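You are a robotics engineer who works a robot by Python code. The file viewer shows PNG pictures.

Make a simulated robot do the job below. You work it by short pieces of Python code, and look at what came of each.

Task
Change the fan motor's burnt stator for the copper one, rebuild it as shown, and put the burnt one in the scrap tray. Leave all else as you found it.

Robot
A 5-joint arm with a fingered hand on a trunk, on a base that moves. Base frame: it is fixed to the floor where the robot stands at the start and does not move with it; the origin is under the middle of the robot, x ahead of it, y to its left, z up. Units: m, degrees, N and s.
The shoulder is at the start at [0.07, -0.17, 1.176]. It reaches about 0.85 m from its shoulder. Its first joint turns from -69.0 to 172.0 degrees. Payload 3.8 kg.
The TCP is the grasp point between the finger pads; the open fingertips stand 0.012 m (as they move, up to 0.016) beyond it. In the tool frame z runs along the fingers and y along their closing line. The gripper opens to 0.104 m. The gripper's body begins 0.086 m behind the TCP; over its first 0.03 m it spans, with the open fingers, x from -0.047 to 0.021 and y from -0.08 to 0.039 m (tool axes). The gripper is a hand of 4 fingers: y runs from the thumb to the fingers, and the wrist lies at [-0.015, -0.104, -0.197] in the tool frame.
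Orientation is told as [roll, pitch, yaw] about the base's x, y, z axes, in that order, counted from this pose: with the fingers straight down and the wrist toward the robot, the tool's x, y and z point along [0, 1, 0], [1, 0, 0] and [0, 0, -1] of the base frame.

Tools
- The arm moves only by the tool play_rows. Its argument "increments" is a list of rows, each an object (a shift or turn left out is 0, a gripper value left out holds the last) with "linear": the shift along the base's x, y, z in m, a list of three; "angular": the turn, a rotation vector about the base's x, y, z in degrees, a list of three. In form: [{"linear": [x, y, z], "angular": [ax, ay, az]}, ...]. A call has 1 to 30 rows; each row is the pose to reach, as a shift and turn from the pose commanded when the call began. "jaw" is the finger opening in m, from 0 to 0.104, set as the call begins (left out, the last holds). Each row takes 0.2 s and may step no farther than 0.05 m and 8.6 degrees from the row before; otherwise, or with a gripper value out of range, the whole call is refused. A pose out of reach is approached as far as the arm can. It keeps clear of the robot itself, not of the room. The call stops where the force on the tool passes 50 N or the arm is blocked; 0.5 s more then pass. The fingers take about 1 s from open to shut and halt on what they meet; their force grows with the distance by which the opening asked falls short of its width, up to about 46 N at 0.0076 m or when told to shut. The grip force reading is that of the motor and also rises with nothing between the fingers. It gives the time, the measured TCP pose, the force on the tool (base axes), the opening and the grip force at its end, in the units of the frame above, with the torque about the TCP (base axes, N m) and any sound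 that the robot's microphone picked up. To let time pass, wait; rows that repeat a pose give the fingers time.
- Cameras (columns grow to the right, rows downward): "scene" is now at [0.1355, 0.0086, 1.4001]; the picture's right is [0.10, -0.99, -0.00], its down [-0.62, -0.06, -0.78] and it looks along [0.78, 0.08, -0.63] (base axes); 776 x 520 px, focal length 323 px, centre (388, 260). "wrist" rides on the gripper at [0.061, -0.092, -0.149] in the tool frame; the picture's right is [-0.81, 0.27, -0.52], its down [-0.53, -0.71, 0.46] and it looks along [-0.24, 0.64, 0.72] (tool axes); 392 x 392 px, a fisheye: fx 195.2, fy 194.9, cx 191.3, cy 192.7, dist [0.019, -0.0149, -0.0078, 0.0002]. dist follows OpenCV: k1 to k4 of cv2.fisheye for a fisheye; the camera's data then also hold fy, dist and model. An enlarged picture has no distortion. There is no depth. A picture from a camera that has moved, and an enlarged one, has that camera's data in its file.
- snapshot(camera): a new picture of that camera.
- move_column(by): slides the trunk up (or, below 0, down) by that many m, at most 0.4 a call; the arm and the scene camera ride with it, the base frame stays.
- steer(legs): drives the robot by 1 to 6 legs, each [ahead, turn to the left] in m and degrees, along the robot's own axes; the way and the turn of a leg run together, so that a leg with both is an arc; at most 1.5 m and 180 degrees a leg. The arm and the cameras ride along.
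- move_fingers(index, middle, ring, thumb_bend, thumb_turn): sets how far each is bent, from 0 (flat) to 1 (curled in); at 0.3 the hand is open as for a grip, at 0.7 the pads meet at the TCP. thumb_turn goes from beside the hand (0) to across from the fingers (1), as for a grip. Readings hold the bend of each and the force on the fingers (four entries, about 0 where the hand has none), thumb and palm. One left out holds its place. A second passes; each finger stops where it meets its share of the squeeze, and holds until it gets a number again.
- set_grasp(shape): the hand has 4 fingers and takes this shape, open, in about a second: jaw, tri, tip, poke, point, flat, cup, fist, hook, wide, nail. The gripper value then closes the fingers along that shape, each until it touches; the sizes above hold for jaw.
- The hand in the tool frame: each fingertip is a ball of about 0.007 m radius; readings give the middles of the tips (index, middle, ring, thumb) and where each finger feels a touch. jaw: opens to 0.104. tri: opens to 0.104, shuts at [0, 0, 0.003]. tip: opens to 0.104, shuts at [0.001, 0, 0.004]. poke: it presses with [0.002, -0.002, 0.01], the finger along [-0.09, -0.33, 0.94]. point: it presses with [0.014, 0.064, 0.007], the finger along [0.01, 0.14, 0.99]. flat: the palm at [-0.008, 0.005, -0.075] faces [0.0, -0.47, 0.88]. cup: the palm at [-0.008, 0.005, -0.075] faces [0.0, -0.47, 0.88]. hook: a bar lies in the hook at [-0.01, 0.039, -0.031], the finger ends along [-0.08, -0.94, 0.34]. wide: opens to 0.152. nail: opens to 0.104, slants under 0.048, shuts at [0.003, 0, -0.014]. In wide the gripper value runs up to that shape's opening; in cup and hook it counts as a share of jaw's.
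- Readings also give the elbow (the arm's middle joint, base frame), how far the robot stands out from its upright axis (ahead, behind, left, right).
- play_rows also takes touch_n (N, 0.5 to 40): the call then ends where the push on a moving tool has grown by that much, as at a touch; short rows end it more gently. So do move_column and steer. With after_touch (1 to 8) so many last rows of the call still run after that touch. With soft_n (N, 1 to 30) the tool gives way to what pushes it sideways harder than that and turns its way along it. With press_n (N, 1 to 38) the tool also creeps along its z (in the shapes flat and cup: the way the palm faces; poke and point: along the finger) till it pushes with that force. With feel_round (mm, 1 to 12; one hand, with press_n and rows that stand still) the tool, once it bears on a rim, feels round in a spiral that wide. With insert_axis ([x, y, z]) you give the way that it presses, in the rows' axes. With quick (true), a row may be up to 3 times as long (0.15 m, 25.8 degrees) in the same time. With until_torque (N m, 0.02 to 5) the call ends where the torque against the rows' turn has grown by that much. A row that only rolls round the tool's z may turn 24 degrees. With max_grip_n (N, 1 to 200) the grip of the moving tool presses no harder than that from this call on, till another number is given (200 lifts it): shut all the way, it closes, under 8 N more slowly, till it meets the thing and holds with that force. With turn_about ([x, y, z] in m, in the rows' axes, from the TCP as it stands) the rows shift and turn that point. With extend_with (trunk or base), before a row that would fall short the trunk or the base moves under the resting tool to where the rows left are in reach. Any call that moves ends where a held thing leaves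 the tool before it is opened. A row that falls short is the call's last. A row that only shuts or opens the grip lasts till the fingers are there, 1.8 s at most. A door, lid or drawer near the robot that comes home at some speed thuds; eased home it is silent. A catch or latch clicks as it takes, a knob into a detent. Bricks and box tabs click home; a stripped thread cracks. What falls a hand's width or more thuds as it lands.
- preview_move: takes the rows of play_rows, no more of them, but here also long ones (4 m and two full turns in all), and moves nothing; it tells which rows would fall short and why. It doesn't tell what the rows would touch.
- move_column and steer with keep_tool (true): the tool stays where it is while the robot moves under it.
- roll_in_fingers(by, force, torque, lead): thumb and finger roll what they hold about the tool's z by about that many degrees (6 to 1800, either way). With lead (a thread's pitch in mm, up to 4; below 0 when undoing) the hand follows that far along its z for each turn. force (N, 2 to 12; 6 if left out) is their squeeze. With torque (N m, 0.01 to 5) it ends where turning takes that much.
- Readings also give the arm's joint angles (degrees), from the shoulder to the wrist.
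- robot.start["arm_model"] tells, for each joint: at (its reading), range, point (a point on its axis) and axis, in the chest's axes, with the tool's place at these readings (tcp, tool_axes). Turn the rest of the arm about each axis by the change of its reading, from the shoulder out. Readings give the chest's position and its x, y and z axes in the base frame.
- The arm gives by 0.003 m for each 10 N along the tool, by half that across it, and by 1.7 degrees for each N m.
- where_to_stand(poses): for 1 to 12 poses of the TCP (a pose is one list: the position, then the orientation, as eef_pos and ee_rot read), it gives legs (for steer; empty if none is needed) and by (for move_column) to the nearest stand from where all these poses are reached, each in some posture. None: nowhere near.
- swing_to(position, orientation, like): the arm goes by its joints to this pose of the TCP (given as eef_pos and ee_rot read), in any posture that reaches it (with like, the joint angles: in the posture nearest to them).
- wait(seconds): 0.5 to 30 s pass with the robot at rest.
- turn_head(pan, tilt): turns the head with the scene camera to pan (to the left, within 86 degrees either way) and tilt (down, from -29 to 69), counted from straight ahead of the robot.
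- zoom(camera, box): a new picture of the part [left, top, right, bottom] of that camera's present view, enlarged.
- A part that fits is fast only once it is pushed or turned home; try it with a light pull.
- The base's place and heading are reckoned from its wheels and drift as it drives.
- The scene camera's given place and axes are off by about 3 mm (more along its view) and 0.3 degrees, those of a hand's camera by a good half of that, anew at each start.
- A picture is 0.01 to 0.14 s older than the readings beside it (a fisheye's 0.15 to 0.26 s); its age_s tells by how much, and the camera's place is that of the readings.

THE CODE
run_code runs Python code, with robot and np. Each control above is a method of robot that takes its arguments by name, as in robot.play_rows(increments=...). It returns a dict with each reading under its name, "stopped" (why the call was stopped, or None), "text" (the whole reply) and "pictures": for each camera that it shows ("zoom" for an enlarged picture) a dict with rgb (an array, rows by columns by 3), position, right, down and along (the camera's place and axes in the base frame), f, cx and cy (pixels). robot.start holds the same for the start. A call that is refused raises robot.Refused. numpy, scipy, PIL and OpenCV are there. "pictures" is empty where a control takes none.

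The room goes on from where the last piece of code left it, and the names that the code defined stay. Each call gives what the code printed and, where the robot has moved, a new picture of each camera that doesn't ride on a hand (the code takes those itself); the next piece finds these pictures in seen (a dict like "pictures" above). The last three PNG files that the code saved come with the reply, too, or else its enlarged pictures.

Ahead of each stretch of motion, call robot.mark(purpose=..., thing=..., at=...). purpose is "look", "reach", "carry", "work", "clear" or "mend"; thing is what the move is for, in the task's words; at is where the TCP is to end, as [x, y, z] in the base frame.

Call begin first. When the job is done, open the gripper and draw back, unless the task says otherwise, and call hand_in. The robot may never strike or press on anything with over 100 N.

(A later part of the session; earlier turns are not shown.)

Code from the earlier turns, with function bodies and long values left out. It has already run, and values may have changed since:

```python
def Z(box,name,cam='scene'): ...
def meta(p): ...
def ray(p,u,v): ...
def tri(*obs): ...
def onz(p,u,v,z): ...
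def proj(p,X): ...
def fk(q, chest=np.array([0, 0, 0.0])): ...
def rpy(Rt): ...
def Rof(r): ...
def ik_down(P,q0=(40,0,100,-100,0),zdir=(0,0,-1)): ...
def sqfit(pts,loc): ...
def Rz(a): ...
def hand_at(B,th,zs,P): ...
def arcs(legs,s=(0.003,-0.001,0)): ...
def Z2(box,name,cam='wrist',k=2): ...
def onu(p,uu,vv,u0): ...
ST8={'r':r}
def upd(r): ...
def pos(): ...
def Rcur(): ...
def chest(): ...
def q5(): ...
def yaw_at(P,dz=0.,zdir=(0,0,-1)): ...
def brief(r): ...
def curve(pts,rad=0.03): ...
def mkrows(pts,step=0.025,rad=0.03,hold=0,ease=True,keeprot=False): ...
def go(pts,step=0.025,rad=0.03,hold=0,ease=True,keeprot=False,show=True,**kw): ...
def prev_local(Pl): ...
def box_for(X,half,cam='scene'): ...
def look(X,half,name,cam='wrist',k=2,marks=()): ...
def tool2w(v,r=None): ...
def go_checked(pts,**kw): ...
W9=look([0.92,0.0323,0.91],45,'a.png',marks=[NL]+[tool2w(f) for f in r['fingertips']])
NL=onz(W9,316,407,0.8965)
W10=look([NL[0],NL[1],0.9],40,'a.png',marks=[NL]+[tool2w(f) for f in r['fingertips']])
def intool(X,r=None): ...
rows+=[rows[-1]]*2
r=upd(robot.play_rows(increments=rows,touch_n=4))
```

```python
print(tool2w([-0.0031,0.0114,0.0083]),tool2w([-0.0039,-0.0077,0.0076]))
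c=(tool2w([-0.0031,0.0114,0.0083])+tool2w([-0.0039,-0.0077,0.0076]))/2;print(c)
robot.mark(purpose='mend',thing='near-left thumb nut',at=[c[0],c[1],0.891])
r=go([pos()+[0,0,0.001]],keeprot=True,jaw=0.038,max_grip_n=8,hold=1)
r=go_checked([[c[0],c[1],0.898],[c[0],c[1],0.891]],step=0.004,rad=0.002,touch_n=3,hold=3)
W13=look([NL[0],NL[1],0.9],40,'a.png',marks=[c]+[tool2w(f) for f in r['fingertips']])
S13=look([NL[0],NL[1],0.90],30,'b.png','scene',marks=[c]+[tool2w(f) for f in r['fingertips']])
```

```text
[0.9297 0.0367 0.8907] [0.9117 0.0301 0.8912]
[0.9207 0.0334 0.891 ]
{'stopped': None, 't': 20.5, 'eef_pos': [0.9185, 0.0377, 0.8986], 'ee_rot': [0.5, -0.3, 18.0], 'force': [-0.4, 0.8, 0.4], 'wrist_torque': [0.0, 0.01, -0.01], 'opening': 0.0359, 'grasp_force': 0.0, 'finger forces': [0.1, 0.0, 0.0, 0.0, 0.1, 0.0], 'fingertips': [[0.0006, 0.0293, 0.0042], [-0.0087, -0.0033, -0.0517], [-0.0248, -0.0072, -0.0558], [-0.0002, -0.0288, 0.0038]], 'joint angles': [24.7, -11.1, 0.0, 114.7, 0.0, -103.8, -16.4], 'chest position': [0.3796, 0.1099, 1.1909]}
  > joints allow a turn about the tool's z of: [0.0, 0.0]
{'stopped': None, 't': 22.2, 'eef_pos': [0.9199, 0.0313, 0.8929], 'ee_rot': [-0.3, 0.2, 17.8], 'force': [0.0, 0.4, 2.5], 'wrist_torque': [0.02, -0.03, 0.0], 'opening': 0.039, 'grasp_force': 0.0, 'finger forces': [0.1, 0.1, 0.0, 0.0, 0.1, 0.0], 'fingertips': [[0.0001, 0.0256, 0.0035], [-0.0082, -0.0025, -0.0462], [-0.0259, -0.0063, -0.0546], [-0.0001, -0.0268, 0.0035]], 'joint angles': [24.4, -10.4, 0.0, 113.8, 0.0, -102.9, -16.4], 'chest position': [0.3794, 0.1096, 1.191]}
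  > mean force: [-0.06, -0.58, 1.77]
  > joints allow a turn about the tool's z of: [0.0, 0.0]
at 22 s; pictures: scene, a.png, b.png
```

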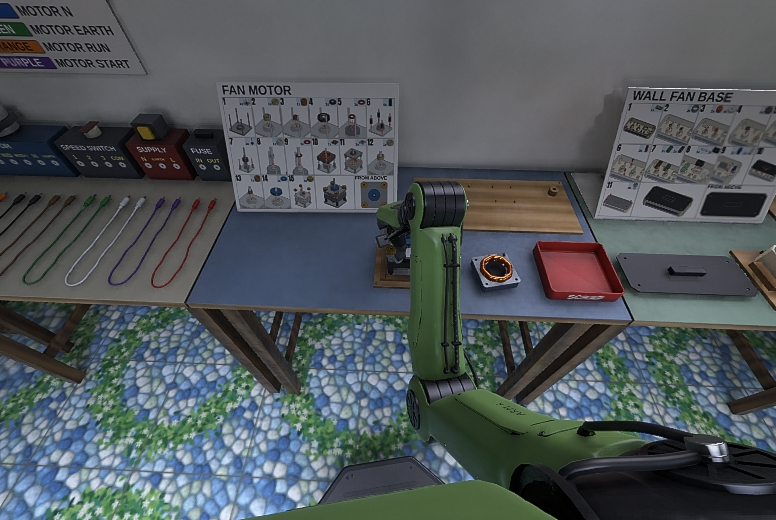

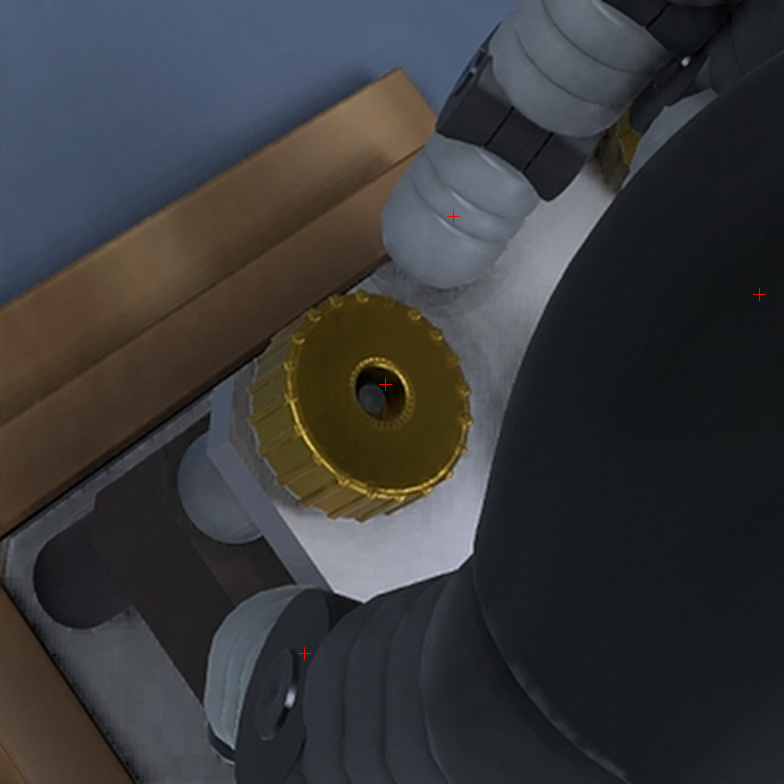

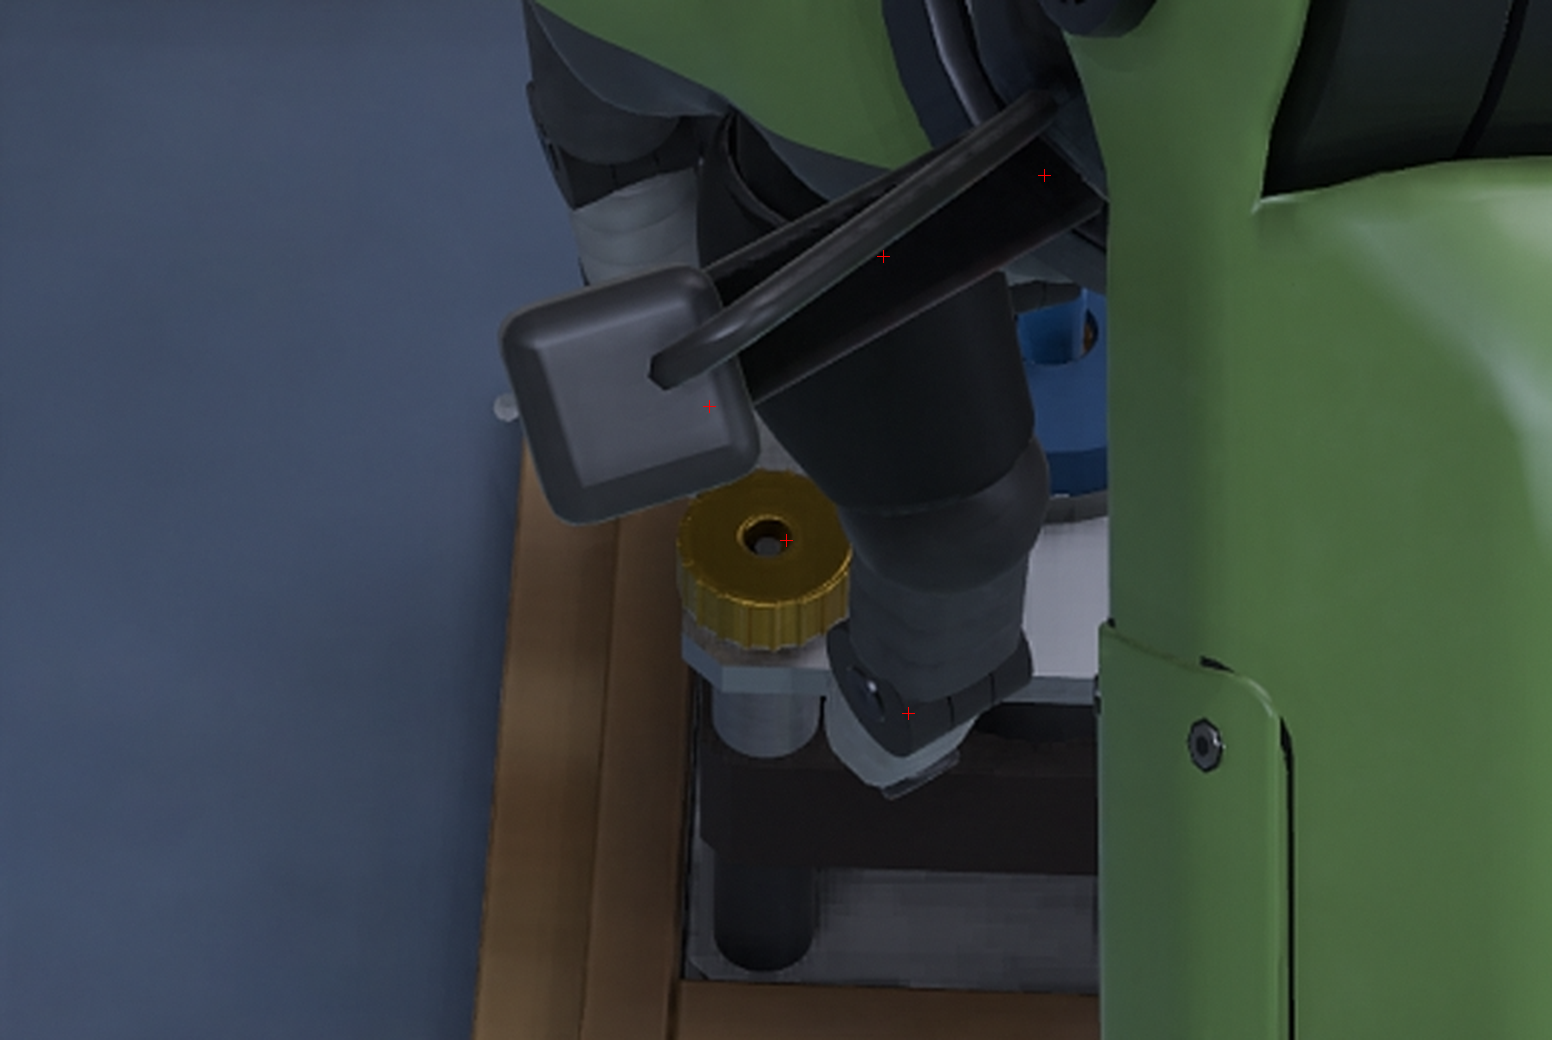

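```python
for z in (0.892,0.894,0.896): print(z,onz(W13,380,391,z),onz(W13,390,383,z),onz(S13,766,536,z))
c=onz(W13,390,383,0.894)
r=go([[c[0],c[1],0.8938]],keeprot=True,hold=2)
r=go([pos()],keeprot=True,jaw=0.0,max_grip_n=8,hold=2)
W14=look([NL[0],NL[1],0.9],40,'a.png',marks=[c]+[tool2w(f) for f in r['fingertips']])
```

```text
0.892 [0.919  0.0336 0.892 ] [0.9205 0.0333 0.892 ] [0.9208 0.0357 0.892 ]
0.894 [0.9176 0.0339 0.894 ] [0.9191 0.0337 0.894 ] [0.9191 0.0359 0.894 ]
0.896 [0.9162 0.0343 0.896 ] [0.9177 0.034  0.896 ] [0.9175 0.0362 0.896 ]
{'stopped': None, 't': 23.2, 'eef_pos': [0.9196, 0.0336, 0.8916], 'ee_rot': [-0.1, 0.4, 17.9], 'force': [0.3, 0.5, 0.5], 'wrist_torque': [-0.02, -0.02, -0.02], 'opening': 0.0388, 'grasp_force': 0.0, 'finger forces': [0.1, 0.1, 0.1, 0.0, 0.0, 0.0], 'fingertips': [[0.0001, 0.0256, 0.0035], [-0.0082, -0.0025, -0.0462], [-0.0259, -0.0063, -0.0546], [-0.0001, -0.0268, 0.0035]], 'joint angles': [24.5, -10.6, 0.0, 113.8, 0.0, -103.1, -16.4], 'chest position': [0.3796, 0.1097, 1.1909]}
  > mean force: [-0.26, 0.14, 0.29]
  > joints allow a turn about the tool's z of: [0.0, 0.0]
{'stopped': None, 't': 25.1, 'eef_pos': [0.9204, 0.0331, 0.8929], 'ee_rot': [-0.1, 0.0, 17.9], 'force': [0.0, 0.3, 10.7], 'wrist_torque': [0.0, -0.11, -0.03], 'opening': 0.0085, 'grasp_force': 7.9, 'finger forces': [0.1, 0.1, 0.1, 0.0, 0.0, 0.0], 'fingertips': [[0.0012, 0.011, 0.0055], [-0.0079, -0.0027, -0.0514], [-0.0261, -0.0064, -0.0591], [0.0, -0.012, 0.0023]], 'joint angles': [24.5, -10.6, 0.0, 113.9, 0.0, -103.0, -16.4], 'chest position': [0.3795, 0.1098, 1.191]}
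  > mean force: [0.45, 0.2, 0.63]
  > joints allow a turn about the tool's z of: [0.0, 0.0]
at 25 s; pictures: scene, a.png
```

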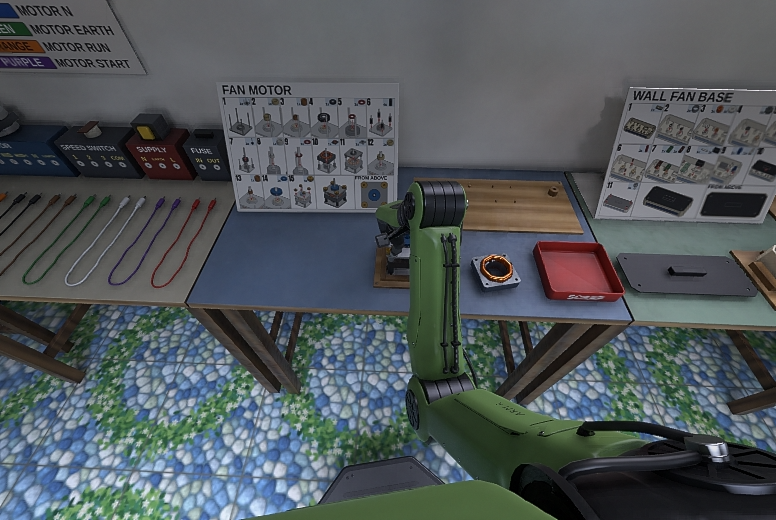

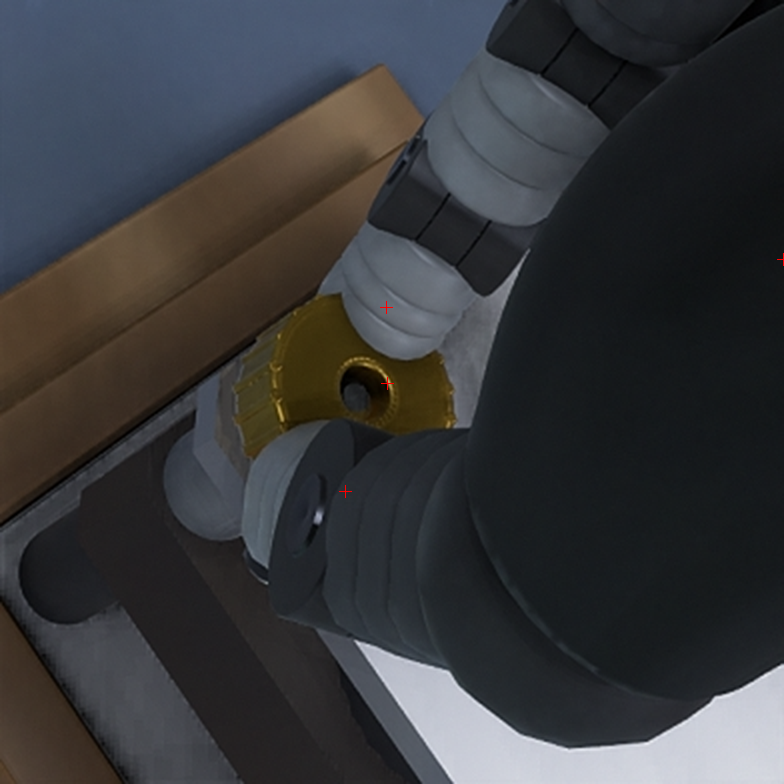

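```python
r=upd(robot.wait(seconds=0.6));print(r['text'])
W14=look([NL[0],NL[1],0.9],40,'a.png',marks=[c]+[tool2w(f) for f in r['fingertips']])
S14=look([NL[0],NL[1],0.90],30,'b.png','scene',marks=[c]+[tool2w(f) for f in r['fingertips']])
```

```text
t: 25.9
eef_pos: [0.9202, 0.0326, 0.8931]
ee_rot: [-0.1, 0.1, 17.9]
force: [2.1, -2.8, 6.8]
mean force: [2.05, -0.39, 3.11]
wrist_torque: [-0.03, -0.12, -0.04]
opening: 0.0072
grasp_force: 8.4
shape: tip
bend: [0.65, 1.0, 1.0, 0.66, 1.0]
finger forces: [8.9, 0.1, 0.1, 0.0, 6.1, 0.0]
fingertips: [[0.0012, 0.011, 0.0055], [-0.0076, -0.0028, -0.0582], [-0.025, -0.0049, -0.0658], [0.0, -0.012, 0.0023]]
touch: [[0.0009, 0.0104, 0.0047], -, -, [0.0013, -0.0092, 0.0019]]
joint angles: [24.6, -10.6, 0.0, 113.9, 0.0, -103.1, -16.5]
elbow: [0.614, 0.0044, 0.8976]
trunk travel left (down, up): [-0.643, 0.297]
robot x, y, heading: [0.3754, 0.1083, -0.1]
stands out: [0.588, 0.272, 0.309, 0.309]
chest position: [0.3796, 0.1097, 1.1909]
chest axes: [[1.0, 0.0022, -0.0001], [-0.0022, 1.0, 0.0001], [0.0001, -0.0001, 1.0]]
head pan, tilt: [-8.0, 52.0]
at 26 s; pictures: scene, a.png, b.png
```

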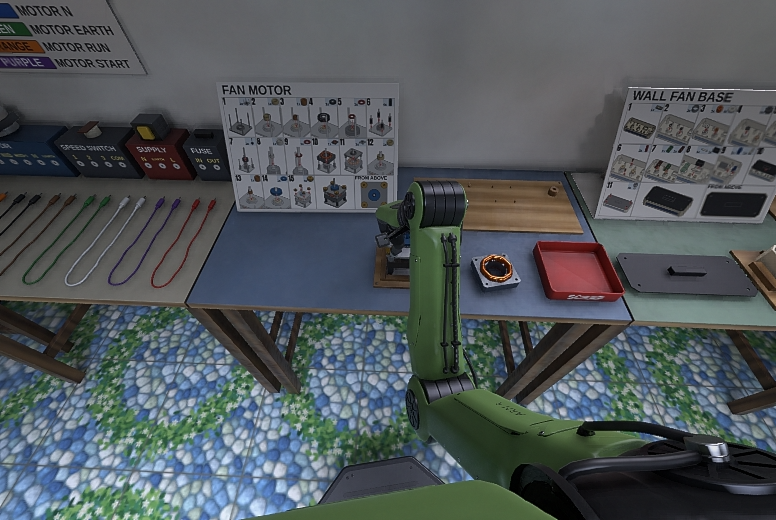

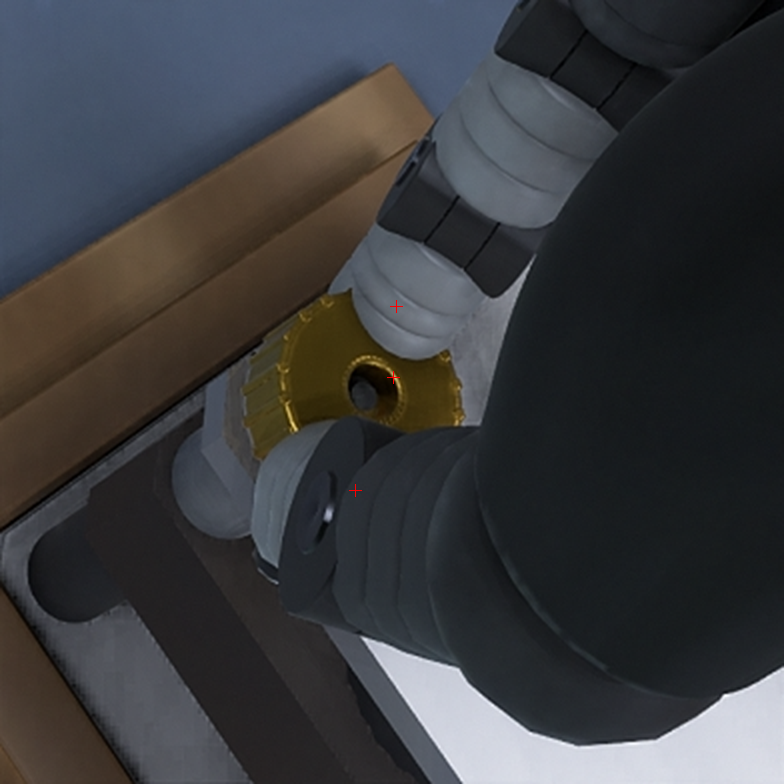

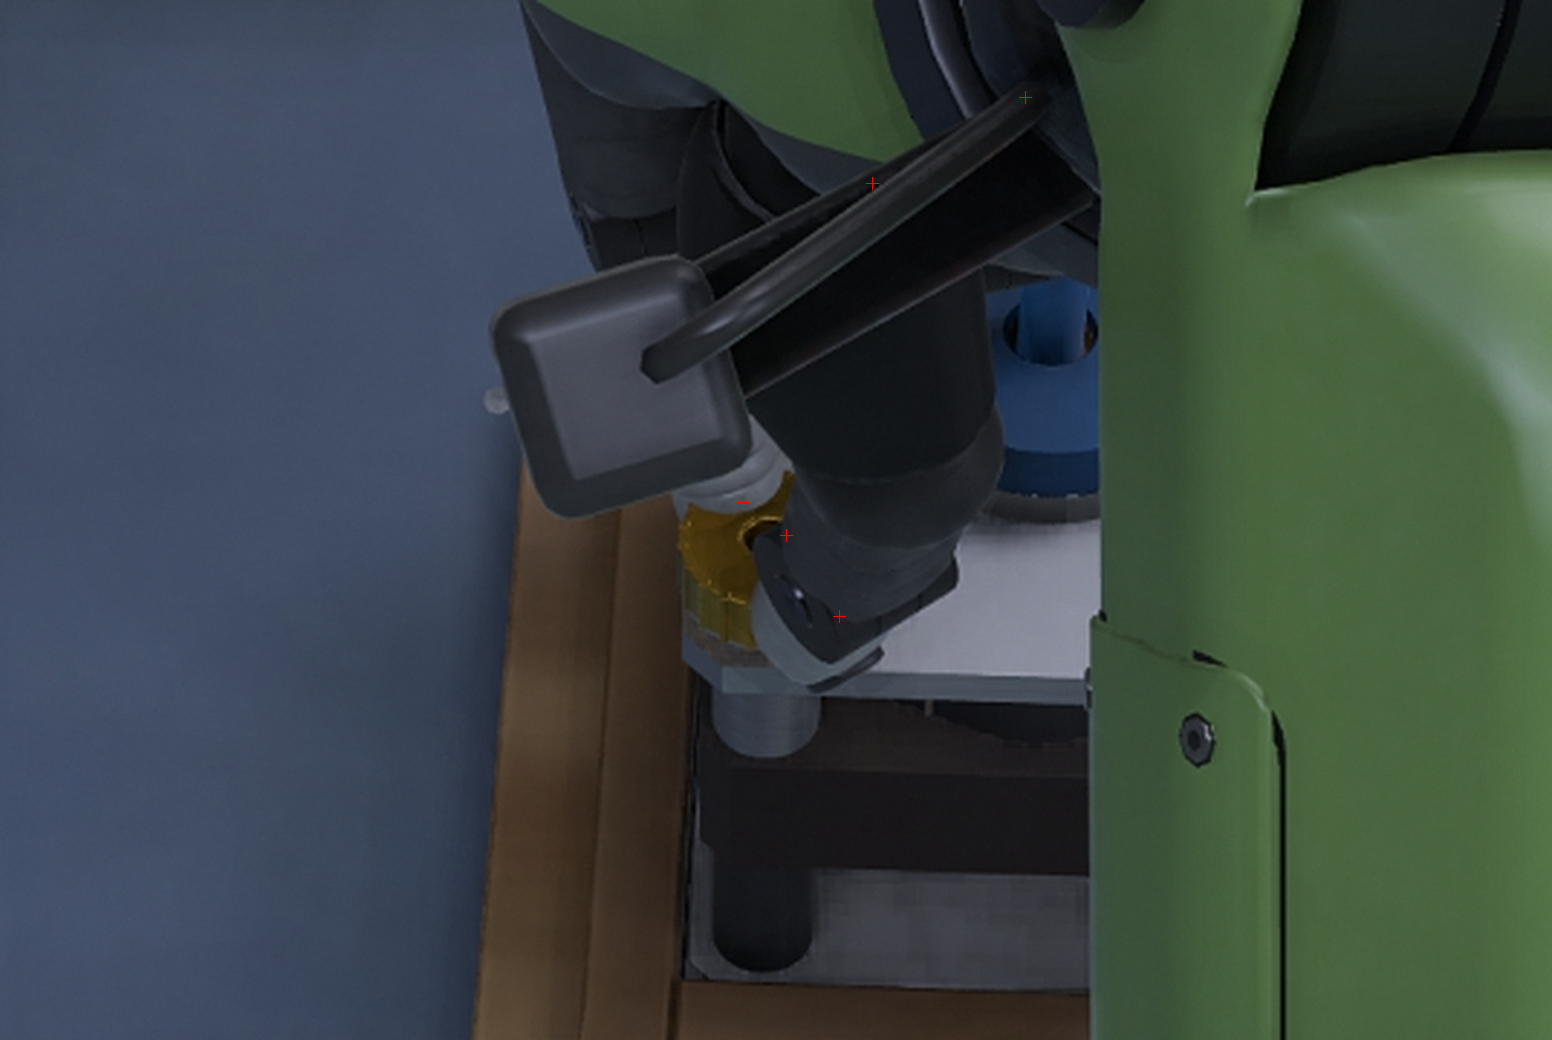

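```python
robot.mark(purpose='work',thing='near-left thumb nut',at=[0.9205,0.0335,0.896])
rows=[{'linear':[0,0,0.001*i]} for i in range(1,4)];rows+=[rows[-1]]*4
r=upd(robot.play_rows(increments=rows));brief(r)
W15=look([NL[0],NL[1],0.9],40,'a.png',marks=[c]+[tool2w(f) for f in r['fingertips']])
S15=look([NL[0],NL[1],0.90],30,'b.png','scene',marks=[c]+[tool2w(f) for f in r['fingertips']])
```

```text
{'stopped': None, 't': 27.4, 'eef_pos': [0.9206, 0.0333, 0.8933], 'ee_rot': [-0.1, 0.1, 17.9], 'force': [1.1, 0.6, -1.4], 'wrist_torque': [-0.03, -0.06, 0.01], 'opening': 0.0063, 'grasp_force': 8.5, 'finger forces': [8.6, 0.0, 0.0, 0.0, 7.4, 0.0], 'fingertips': [[0.0012, 0.011, 0.0055], [-0.0088, -0.0027, -0.0595], [-0.025, -0.0049, -0.0664], [-0.0004, -0.0122, 0.003]], 'joint angles': [24.7, -10.7, 0.0, 113.8, 0.0, -103.2, -16.4], 'chest position': [0.38, 0.1097, 1.1909]}
  > mean force: [1.23, 0.12, -0.87]
  > touch: [[-0.0001, 0.0096, 0.0046], -, -, [0.0005, -0.0096, 0.0032]]
  > joints allow a turn about the tool's z of: [0.0, 0.0]
at 27 s; pictures: scene, a.png, b.png
```

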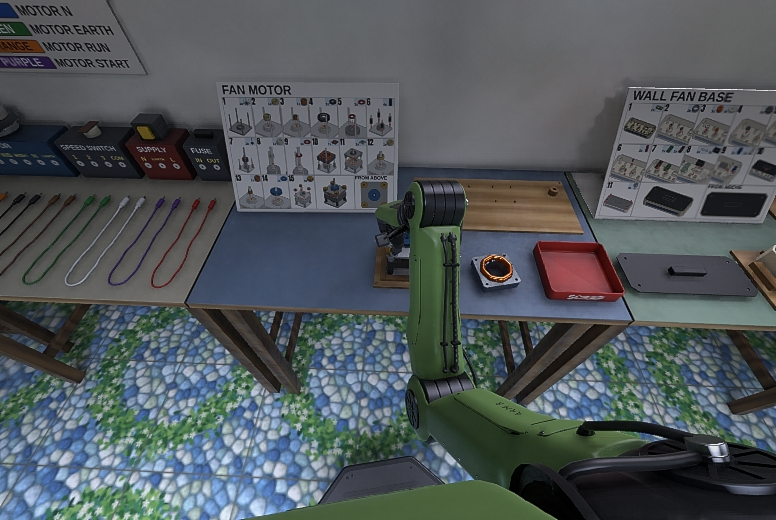

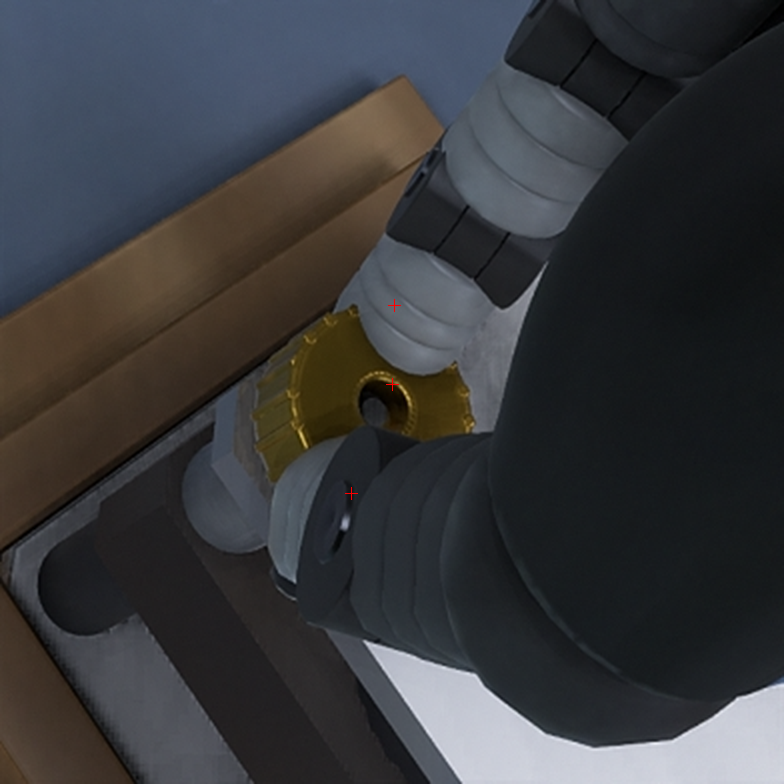

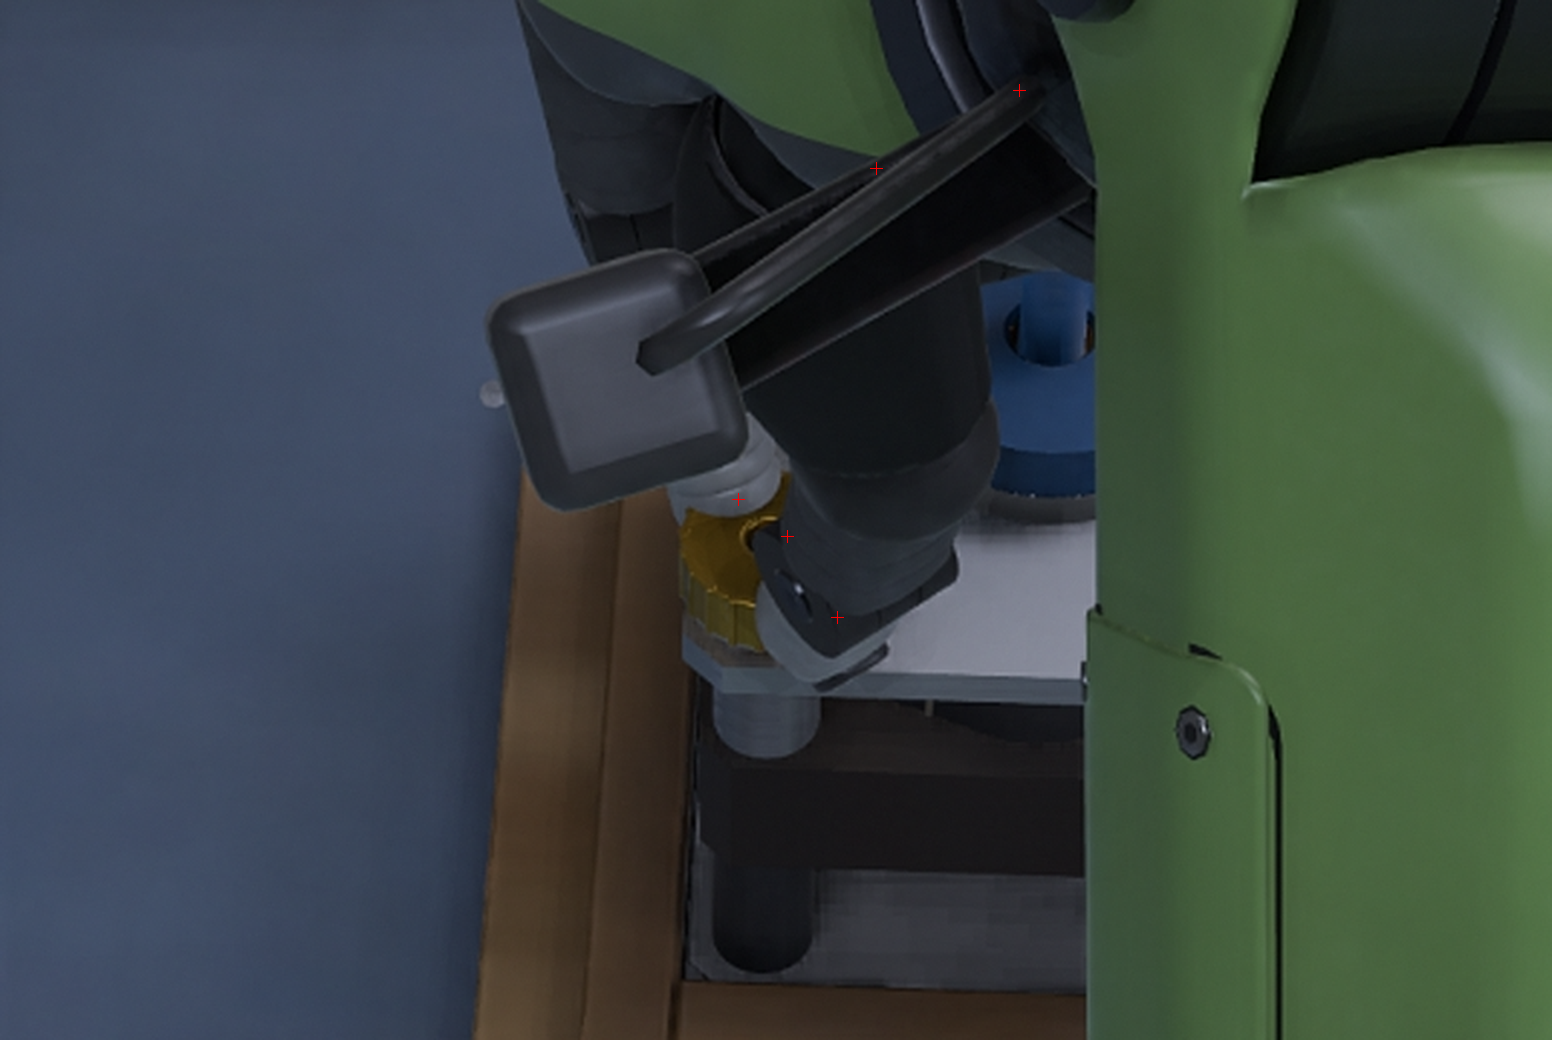

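```python
rows=[{'linear':[0,0,0.001*i]} for i in range(1,5)];rows+=[rows[-1]]*4
r=upd(robot.play_rows(increments=rows));brief(r)
W15=look([NL[0],NL[1],0.9],40,'a.png',marks=[c]+[tool2w(f) for f in r['fingertips']])
S15=look([NL[0],NL[1],0.90],30,'b.png','scene',marks=[c]+[tool2w(f) for f in r['fingertips']])
```

```text
{'stopped': None, 't': 29.3, 'eef_pos': [0.9204, 0.0333, 0.8948], 'ee_rot': [-0.1, 0.3, 18.0], 'force': [3.1, -0.1, -5.0], 'wrist_torque': [-0.02, -0.02, 0.01], 'opening': 0.0068, 'grasp_force': 7.8, 'finger forces': [9.2, 0.1, 0.1, 0.0, 5.9, 0.1], 'fingertips': [[0.0012, 0.011, 0.0055], [-0.0088, -0.0027, -0.0595], [-0.025, -0.0049, -0.0664], [-0.0009, -0.0115, 0.0019]], 'joint angles': [24.7, -10.7, 0.0, 114.3, 0.0, -103.7, -16.4], 'chest position': [0.3808, 0.1097, 1.1905]}
  > mean force: [3.43, 0.85, -4.72]
  > touch: [[0.0007, 0.0094, 0.0046], -, -, [-0.0006, -0.0093, 0.0035]]
  > joints allow a turn about the tool's z of: [0.0, 0.0]
at 29 s; pictures: scene, a.png, b.png
```

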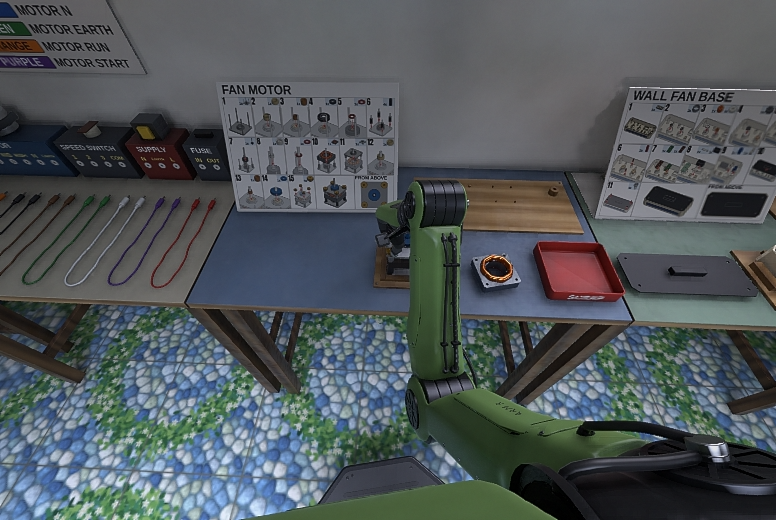

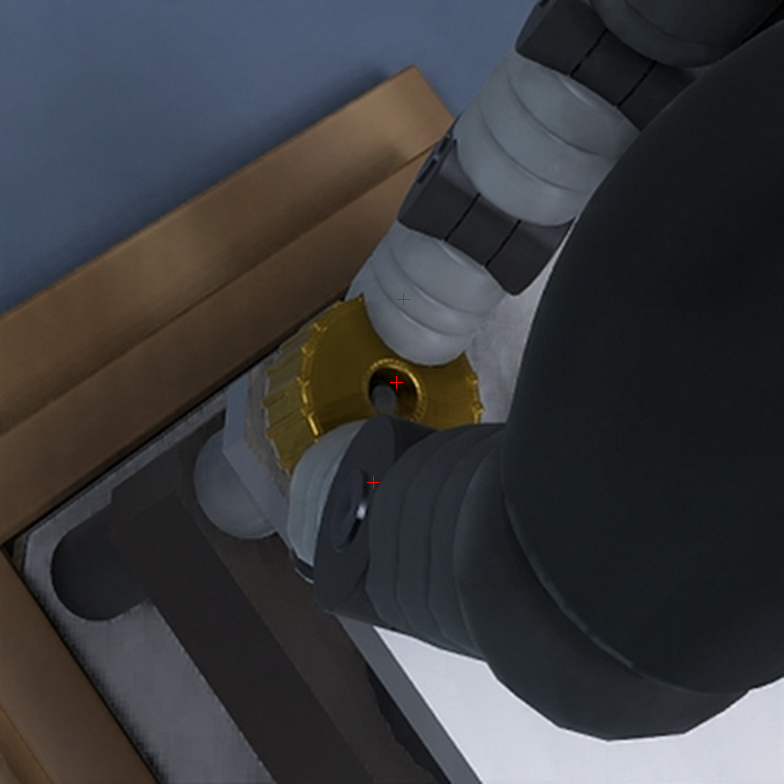

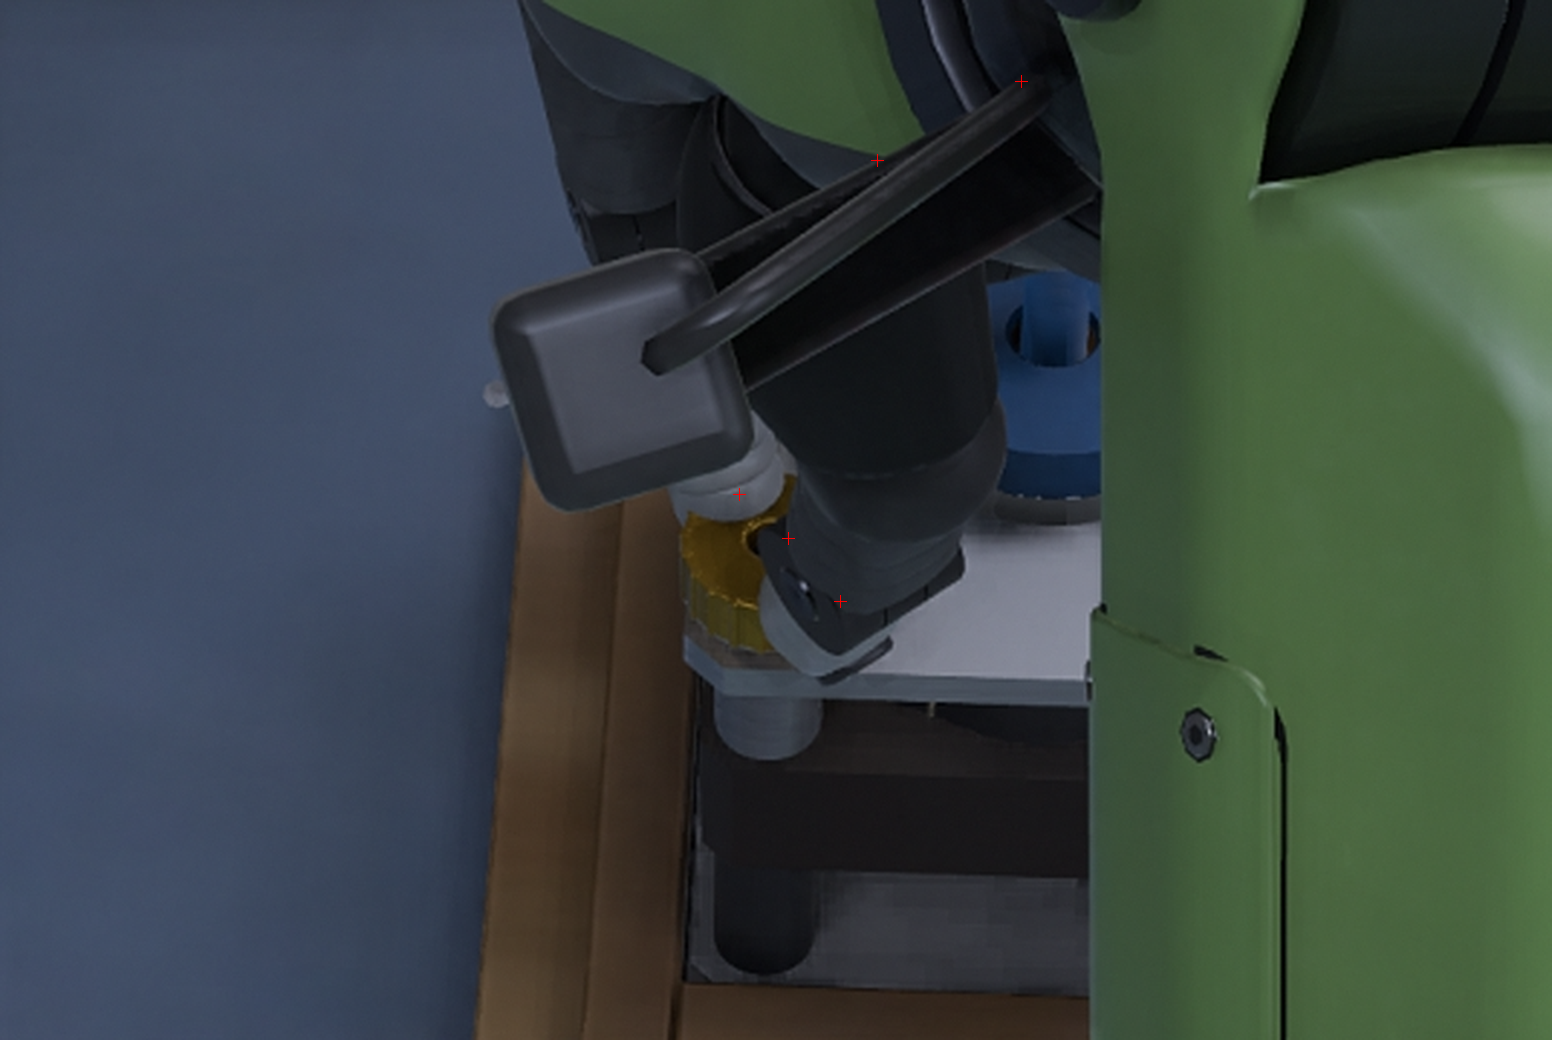

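```python
rows=[{'linear':[0.0005,0,-0.002]},{'linear':[0.0008,0,-0.004]}]
r=upd(robot.play_rows(increments=rows));brief(r)
try:
    r=upd(robot.roll_in_fingers(by=-90));print(r['text'])
except robot.Refused as e: print('refused',e)
W16=look([NL[0],NL[1],0.9],40,'a.png',marks=[c]+[tool2w(f) for f in r['fingertips']])
S16=look([NL[0],NL[1],0.90],30,'b.png','scene',marks=[c]+[tool2w(f) for f in r['fingertips']])
```

```text
{'stopped': None, 't': 30.1, 'eef_pos': [0.9202, 0.0334, 0.8935], 'ee_rot': [-0.1, 0.1, 17.9], 'force': [1.5, 1.1, 1.2], 'wrist_torque': [0.02, 0.04, 0.02], 'opening': 0.0059, 'grasp_force': 7.8, 'finger forces': [9.1, 0.1, 0.0, 0.1, 7.2, 0.0], 'fingertips': [[0.0021, 0.0117, 0.0051], [-0.0088, -0.0027, -0.0595], [-0.025, -0.0049, -0.0664], [-0.0016, -0.0115, 0.0017]], 'joint angles': [24.5, -10.7, 0.0, 113.9, 0.0, -103.1, -16.4], 'chest position': [0.3792, 0.1098, 1.1918]}
  > touch: [[0.0012, 0.0104, 0.005], -, -, [-0.0021, -0.0089, 0.003]]
  > joints allow a turn about the tool's z of: [0.0, 0.0]
t: 37.0
eef_pos: [0.9205, 0.0324, 0.8925]
ee_rot: [-0.2, 0.2, 17.9]
force: [1.1, -0.6, 3.1]
wrist_torque: [0.02, -0.02, -0.04]
opening: 0.0169
grasp_force: 0.0
shape: tip
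bend: [0.61, 0.95, 0.97, 0.61, 1.0]
finger forces: [0.0, 0.0, 0.1, 0.0, 0.0, 0.0]
fingertips: [[0.0023, 0.016, 0.005], [-0.0081, -0.0027, -0.0514], [-0.0248, -0.006, -0.0586], [-0.0007, -0.0169, 0.0024]]
joint angles: [24.5, -10.6, 0.0, 114.0, 0.0, -103.1, -16.4]
elbow: [0.6151, 0.0035, 0.8989]
trunk travel left (down, up): [-0.643, 0.297]
robot x, y, heading: [0.3753, 0.1083, -0.1]
stands out: [0.588, 0.272, 0.309, 0.309]
chest position: [0.3789, 0.1098, 1.1917]
chest axes: [[1.0, 0.0021, 0.0], [-0.0021, 1.0, 0.0002], [0.0, -0.0002, 1.0]]
head pan, tilt: [-8.0, 52.0]
fingers rolled: -93.0
strokes: 3
at 37 s; pictures: scene, a.png, b.png
```

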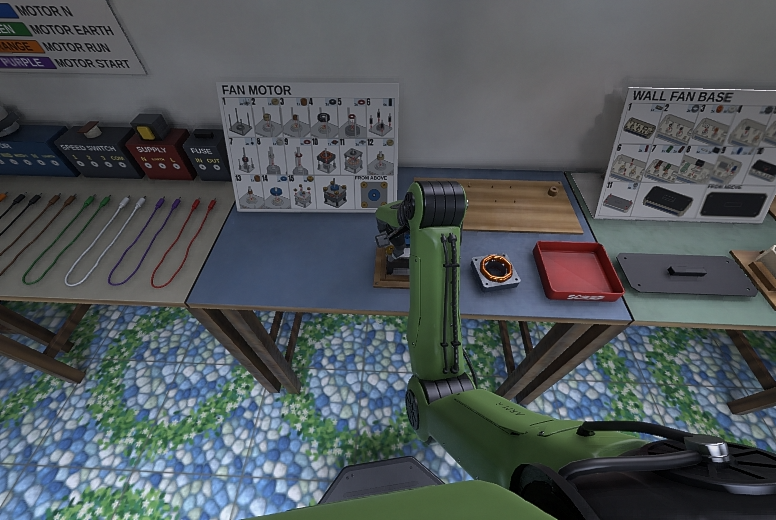

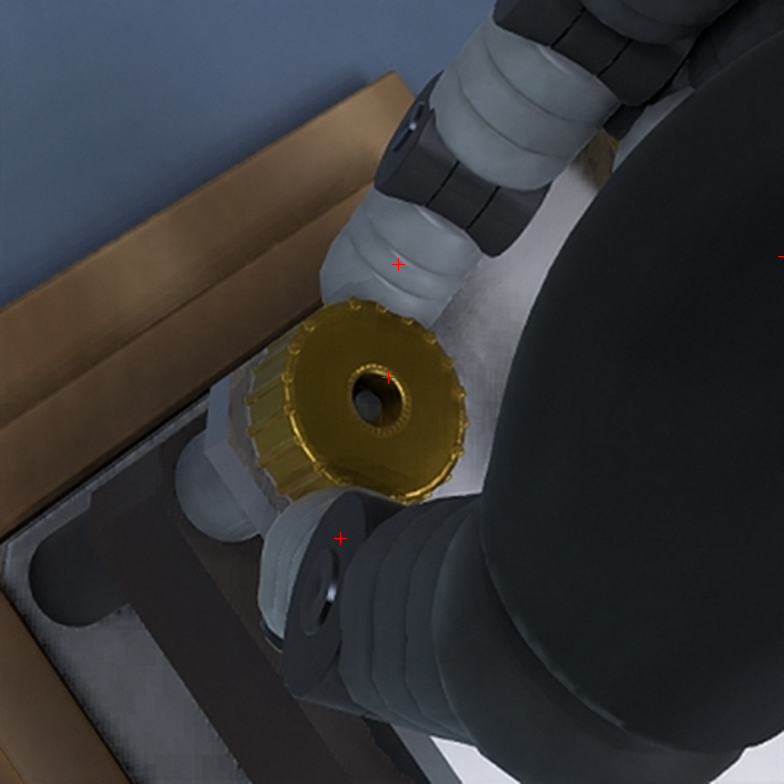

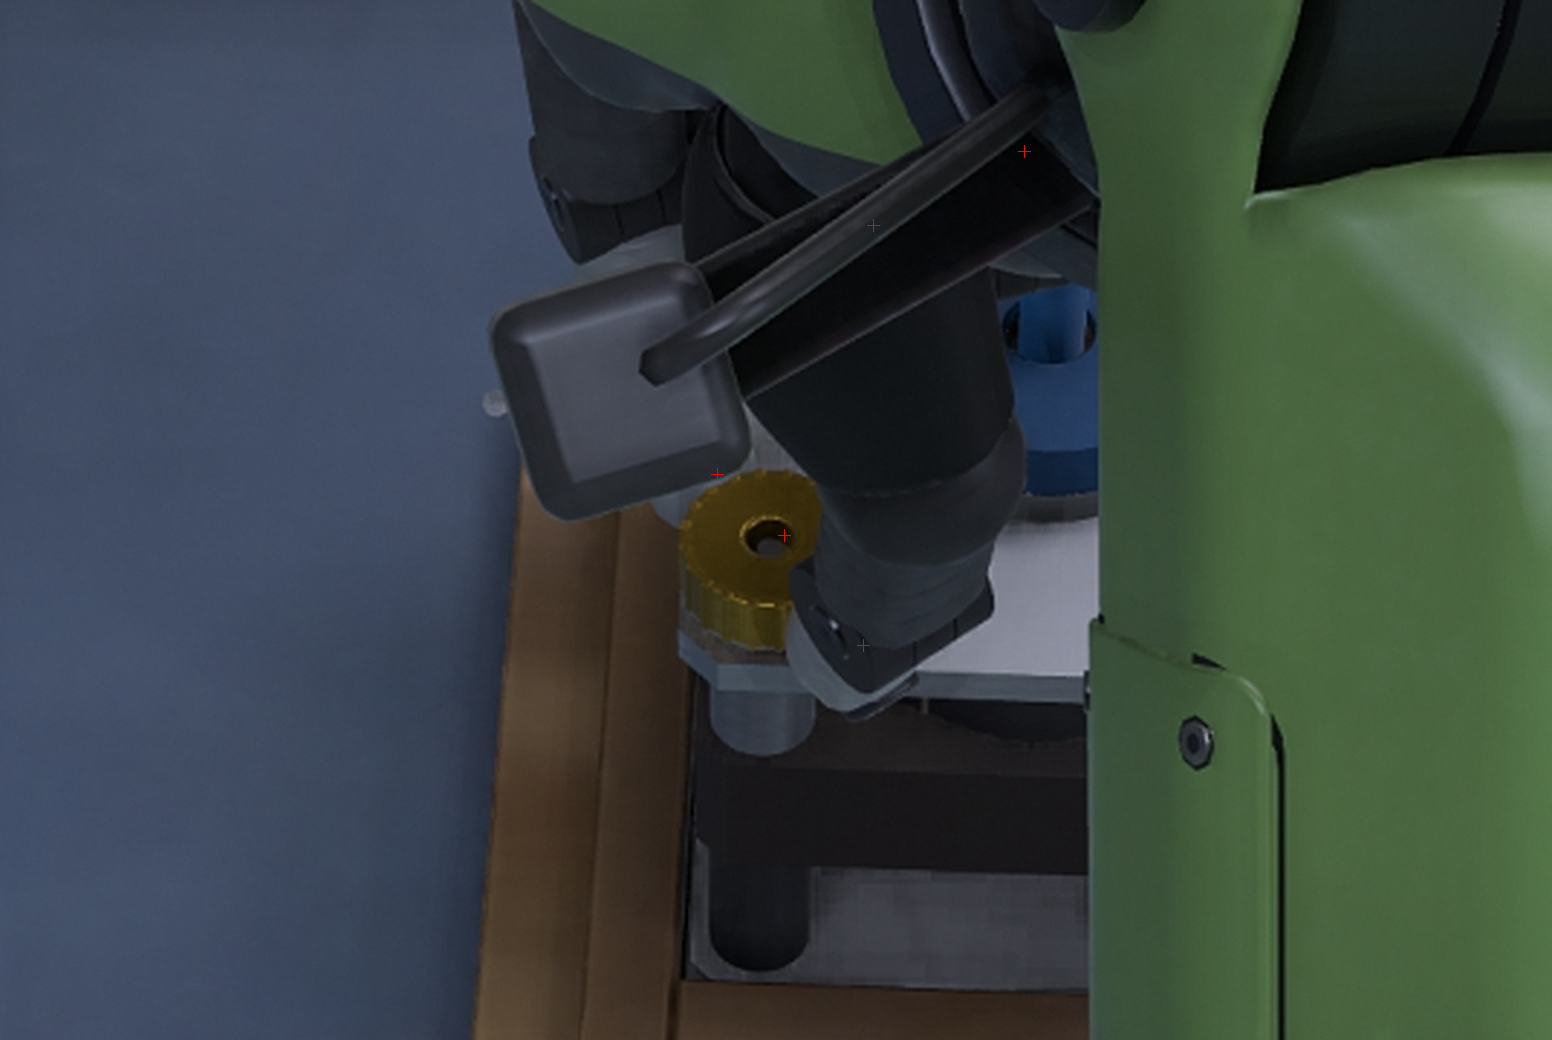

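```python
import time
r=upd(robot.play_rows(increments=[{'linear':[0,0.0005,0.0015]}]));brief(r)
t0=time.time()
r=upd(robot.roll_in_fingers(by=-360));brief(r);print(time.time()-t0)
W17=look([NL[0],NL[1],0.9],40,'a.png',marks=[c]+[tool2w(f) for f in r['fingertips']])
S17=look([NL[0],NL[1],0.90],30,'b.png','scene',marks=[c]+[tool2w(f) for f in r['fingertips']])
```

```text
{'stopped': None, 't': 37.8, 'eef_pos': [0.9209, 0.033, 0.8955], 'ee_rot': [-0.1, 0.3, 17.9], 'force': [-0.7, 0.1, 0.0], 'wrist_torque': [-0.01, -0.02, -0.02], 'opening': 0.0172, 'grasp_force': 0.0, 'finger forces': [0.2, 0.0, 0.0, 0.0, 0.4, 0.0], 'fingertips': [[0.0, 0.016, 0.0039], [-0.0087, -0.0042, -0.0472], [-0.0251, -0.0069, -0.0548], [-0.0001, -0.0164, 0.003]], 'joint angles': [24.8, -10.6, 0.0, 113.8, 0.0, -103.4, -16.4], 'chest position': [0.3789, 0.1099, 1.1917]}
  > touch: [-, -, -, [0.0009, -0.01, 0.0031]]
  > joints allow a turn about the tool's z of: [0.0, 0.0]
{'stopped': None, 't': 64.3, 'eef_pos': [0.9211, 0.0331, 0.8957], 'ee_rot': [-0.1, 0.2, 17.9], 'force': [0.1, 0.0, -0.4], 'wrist_torque': [-0.02, 0.02, -0.02], 'opening': 0.0207, 'grasp_force': 0.0, 'finger forces': [0.0, 0.0, 0.1, 0.0, 0.0, 0.1], 'fingertips': [[0.0013, 0.0183, 0.0031], [-0.0076, -0.0039, -0.0499], [-0.0256, -0.0068, -0.0585], [0.0003, -0.0198, 0.0032]], 'joint angles': [24.8, -10.6, 0.0, 113.8, 0.0, -103.4, -16.4], 'chest position': [0.379, 0.1099, 1.1917]}
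  > mean force: [-0.13, -0.01, -0.01]
  > fingers rolled: -360.0
  > strokes: 12
91.53334188461304
at 64 s; pictures: scene, a.png, b.png
```

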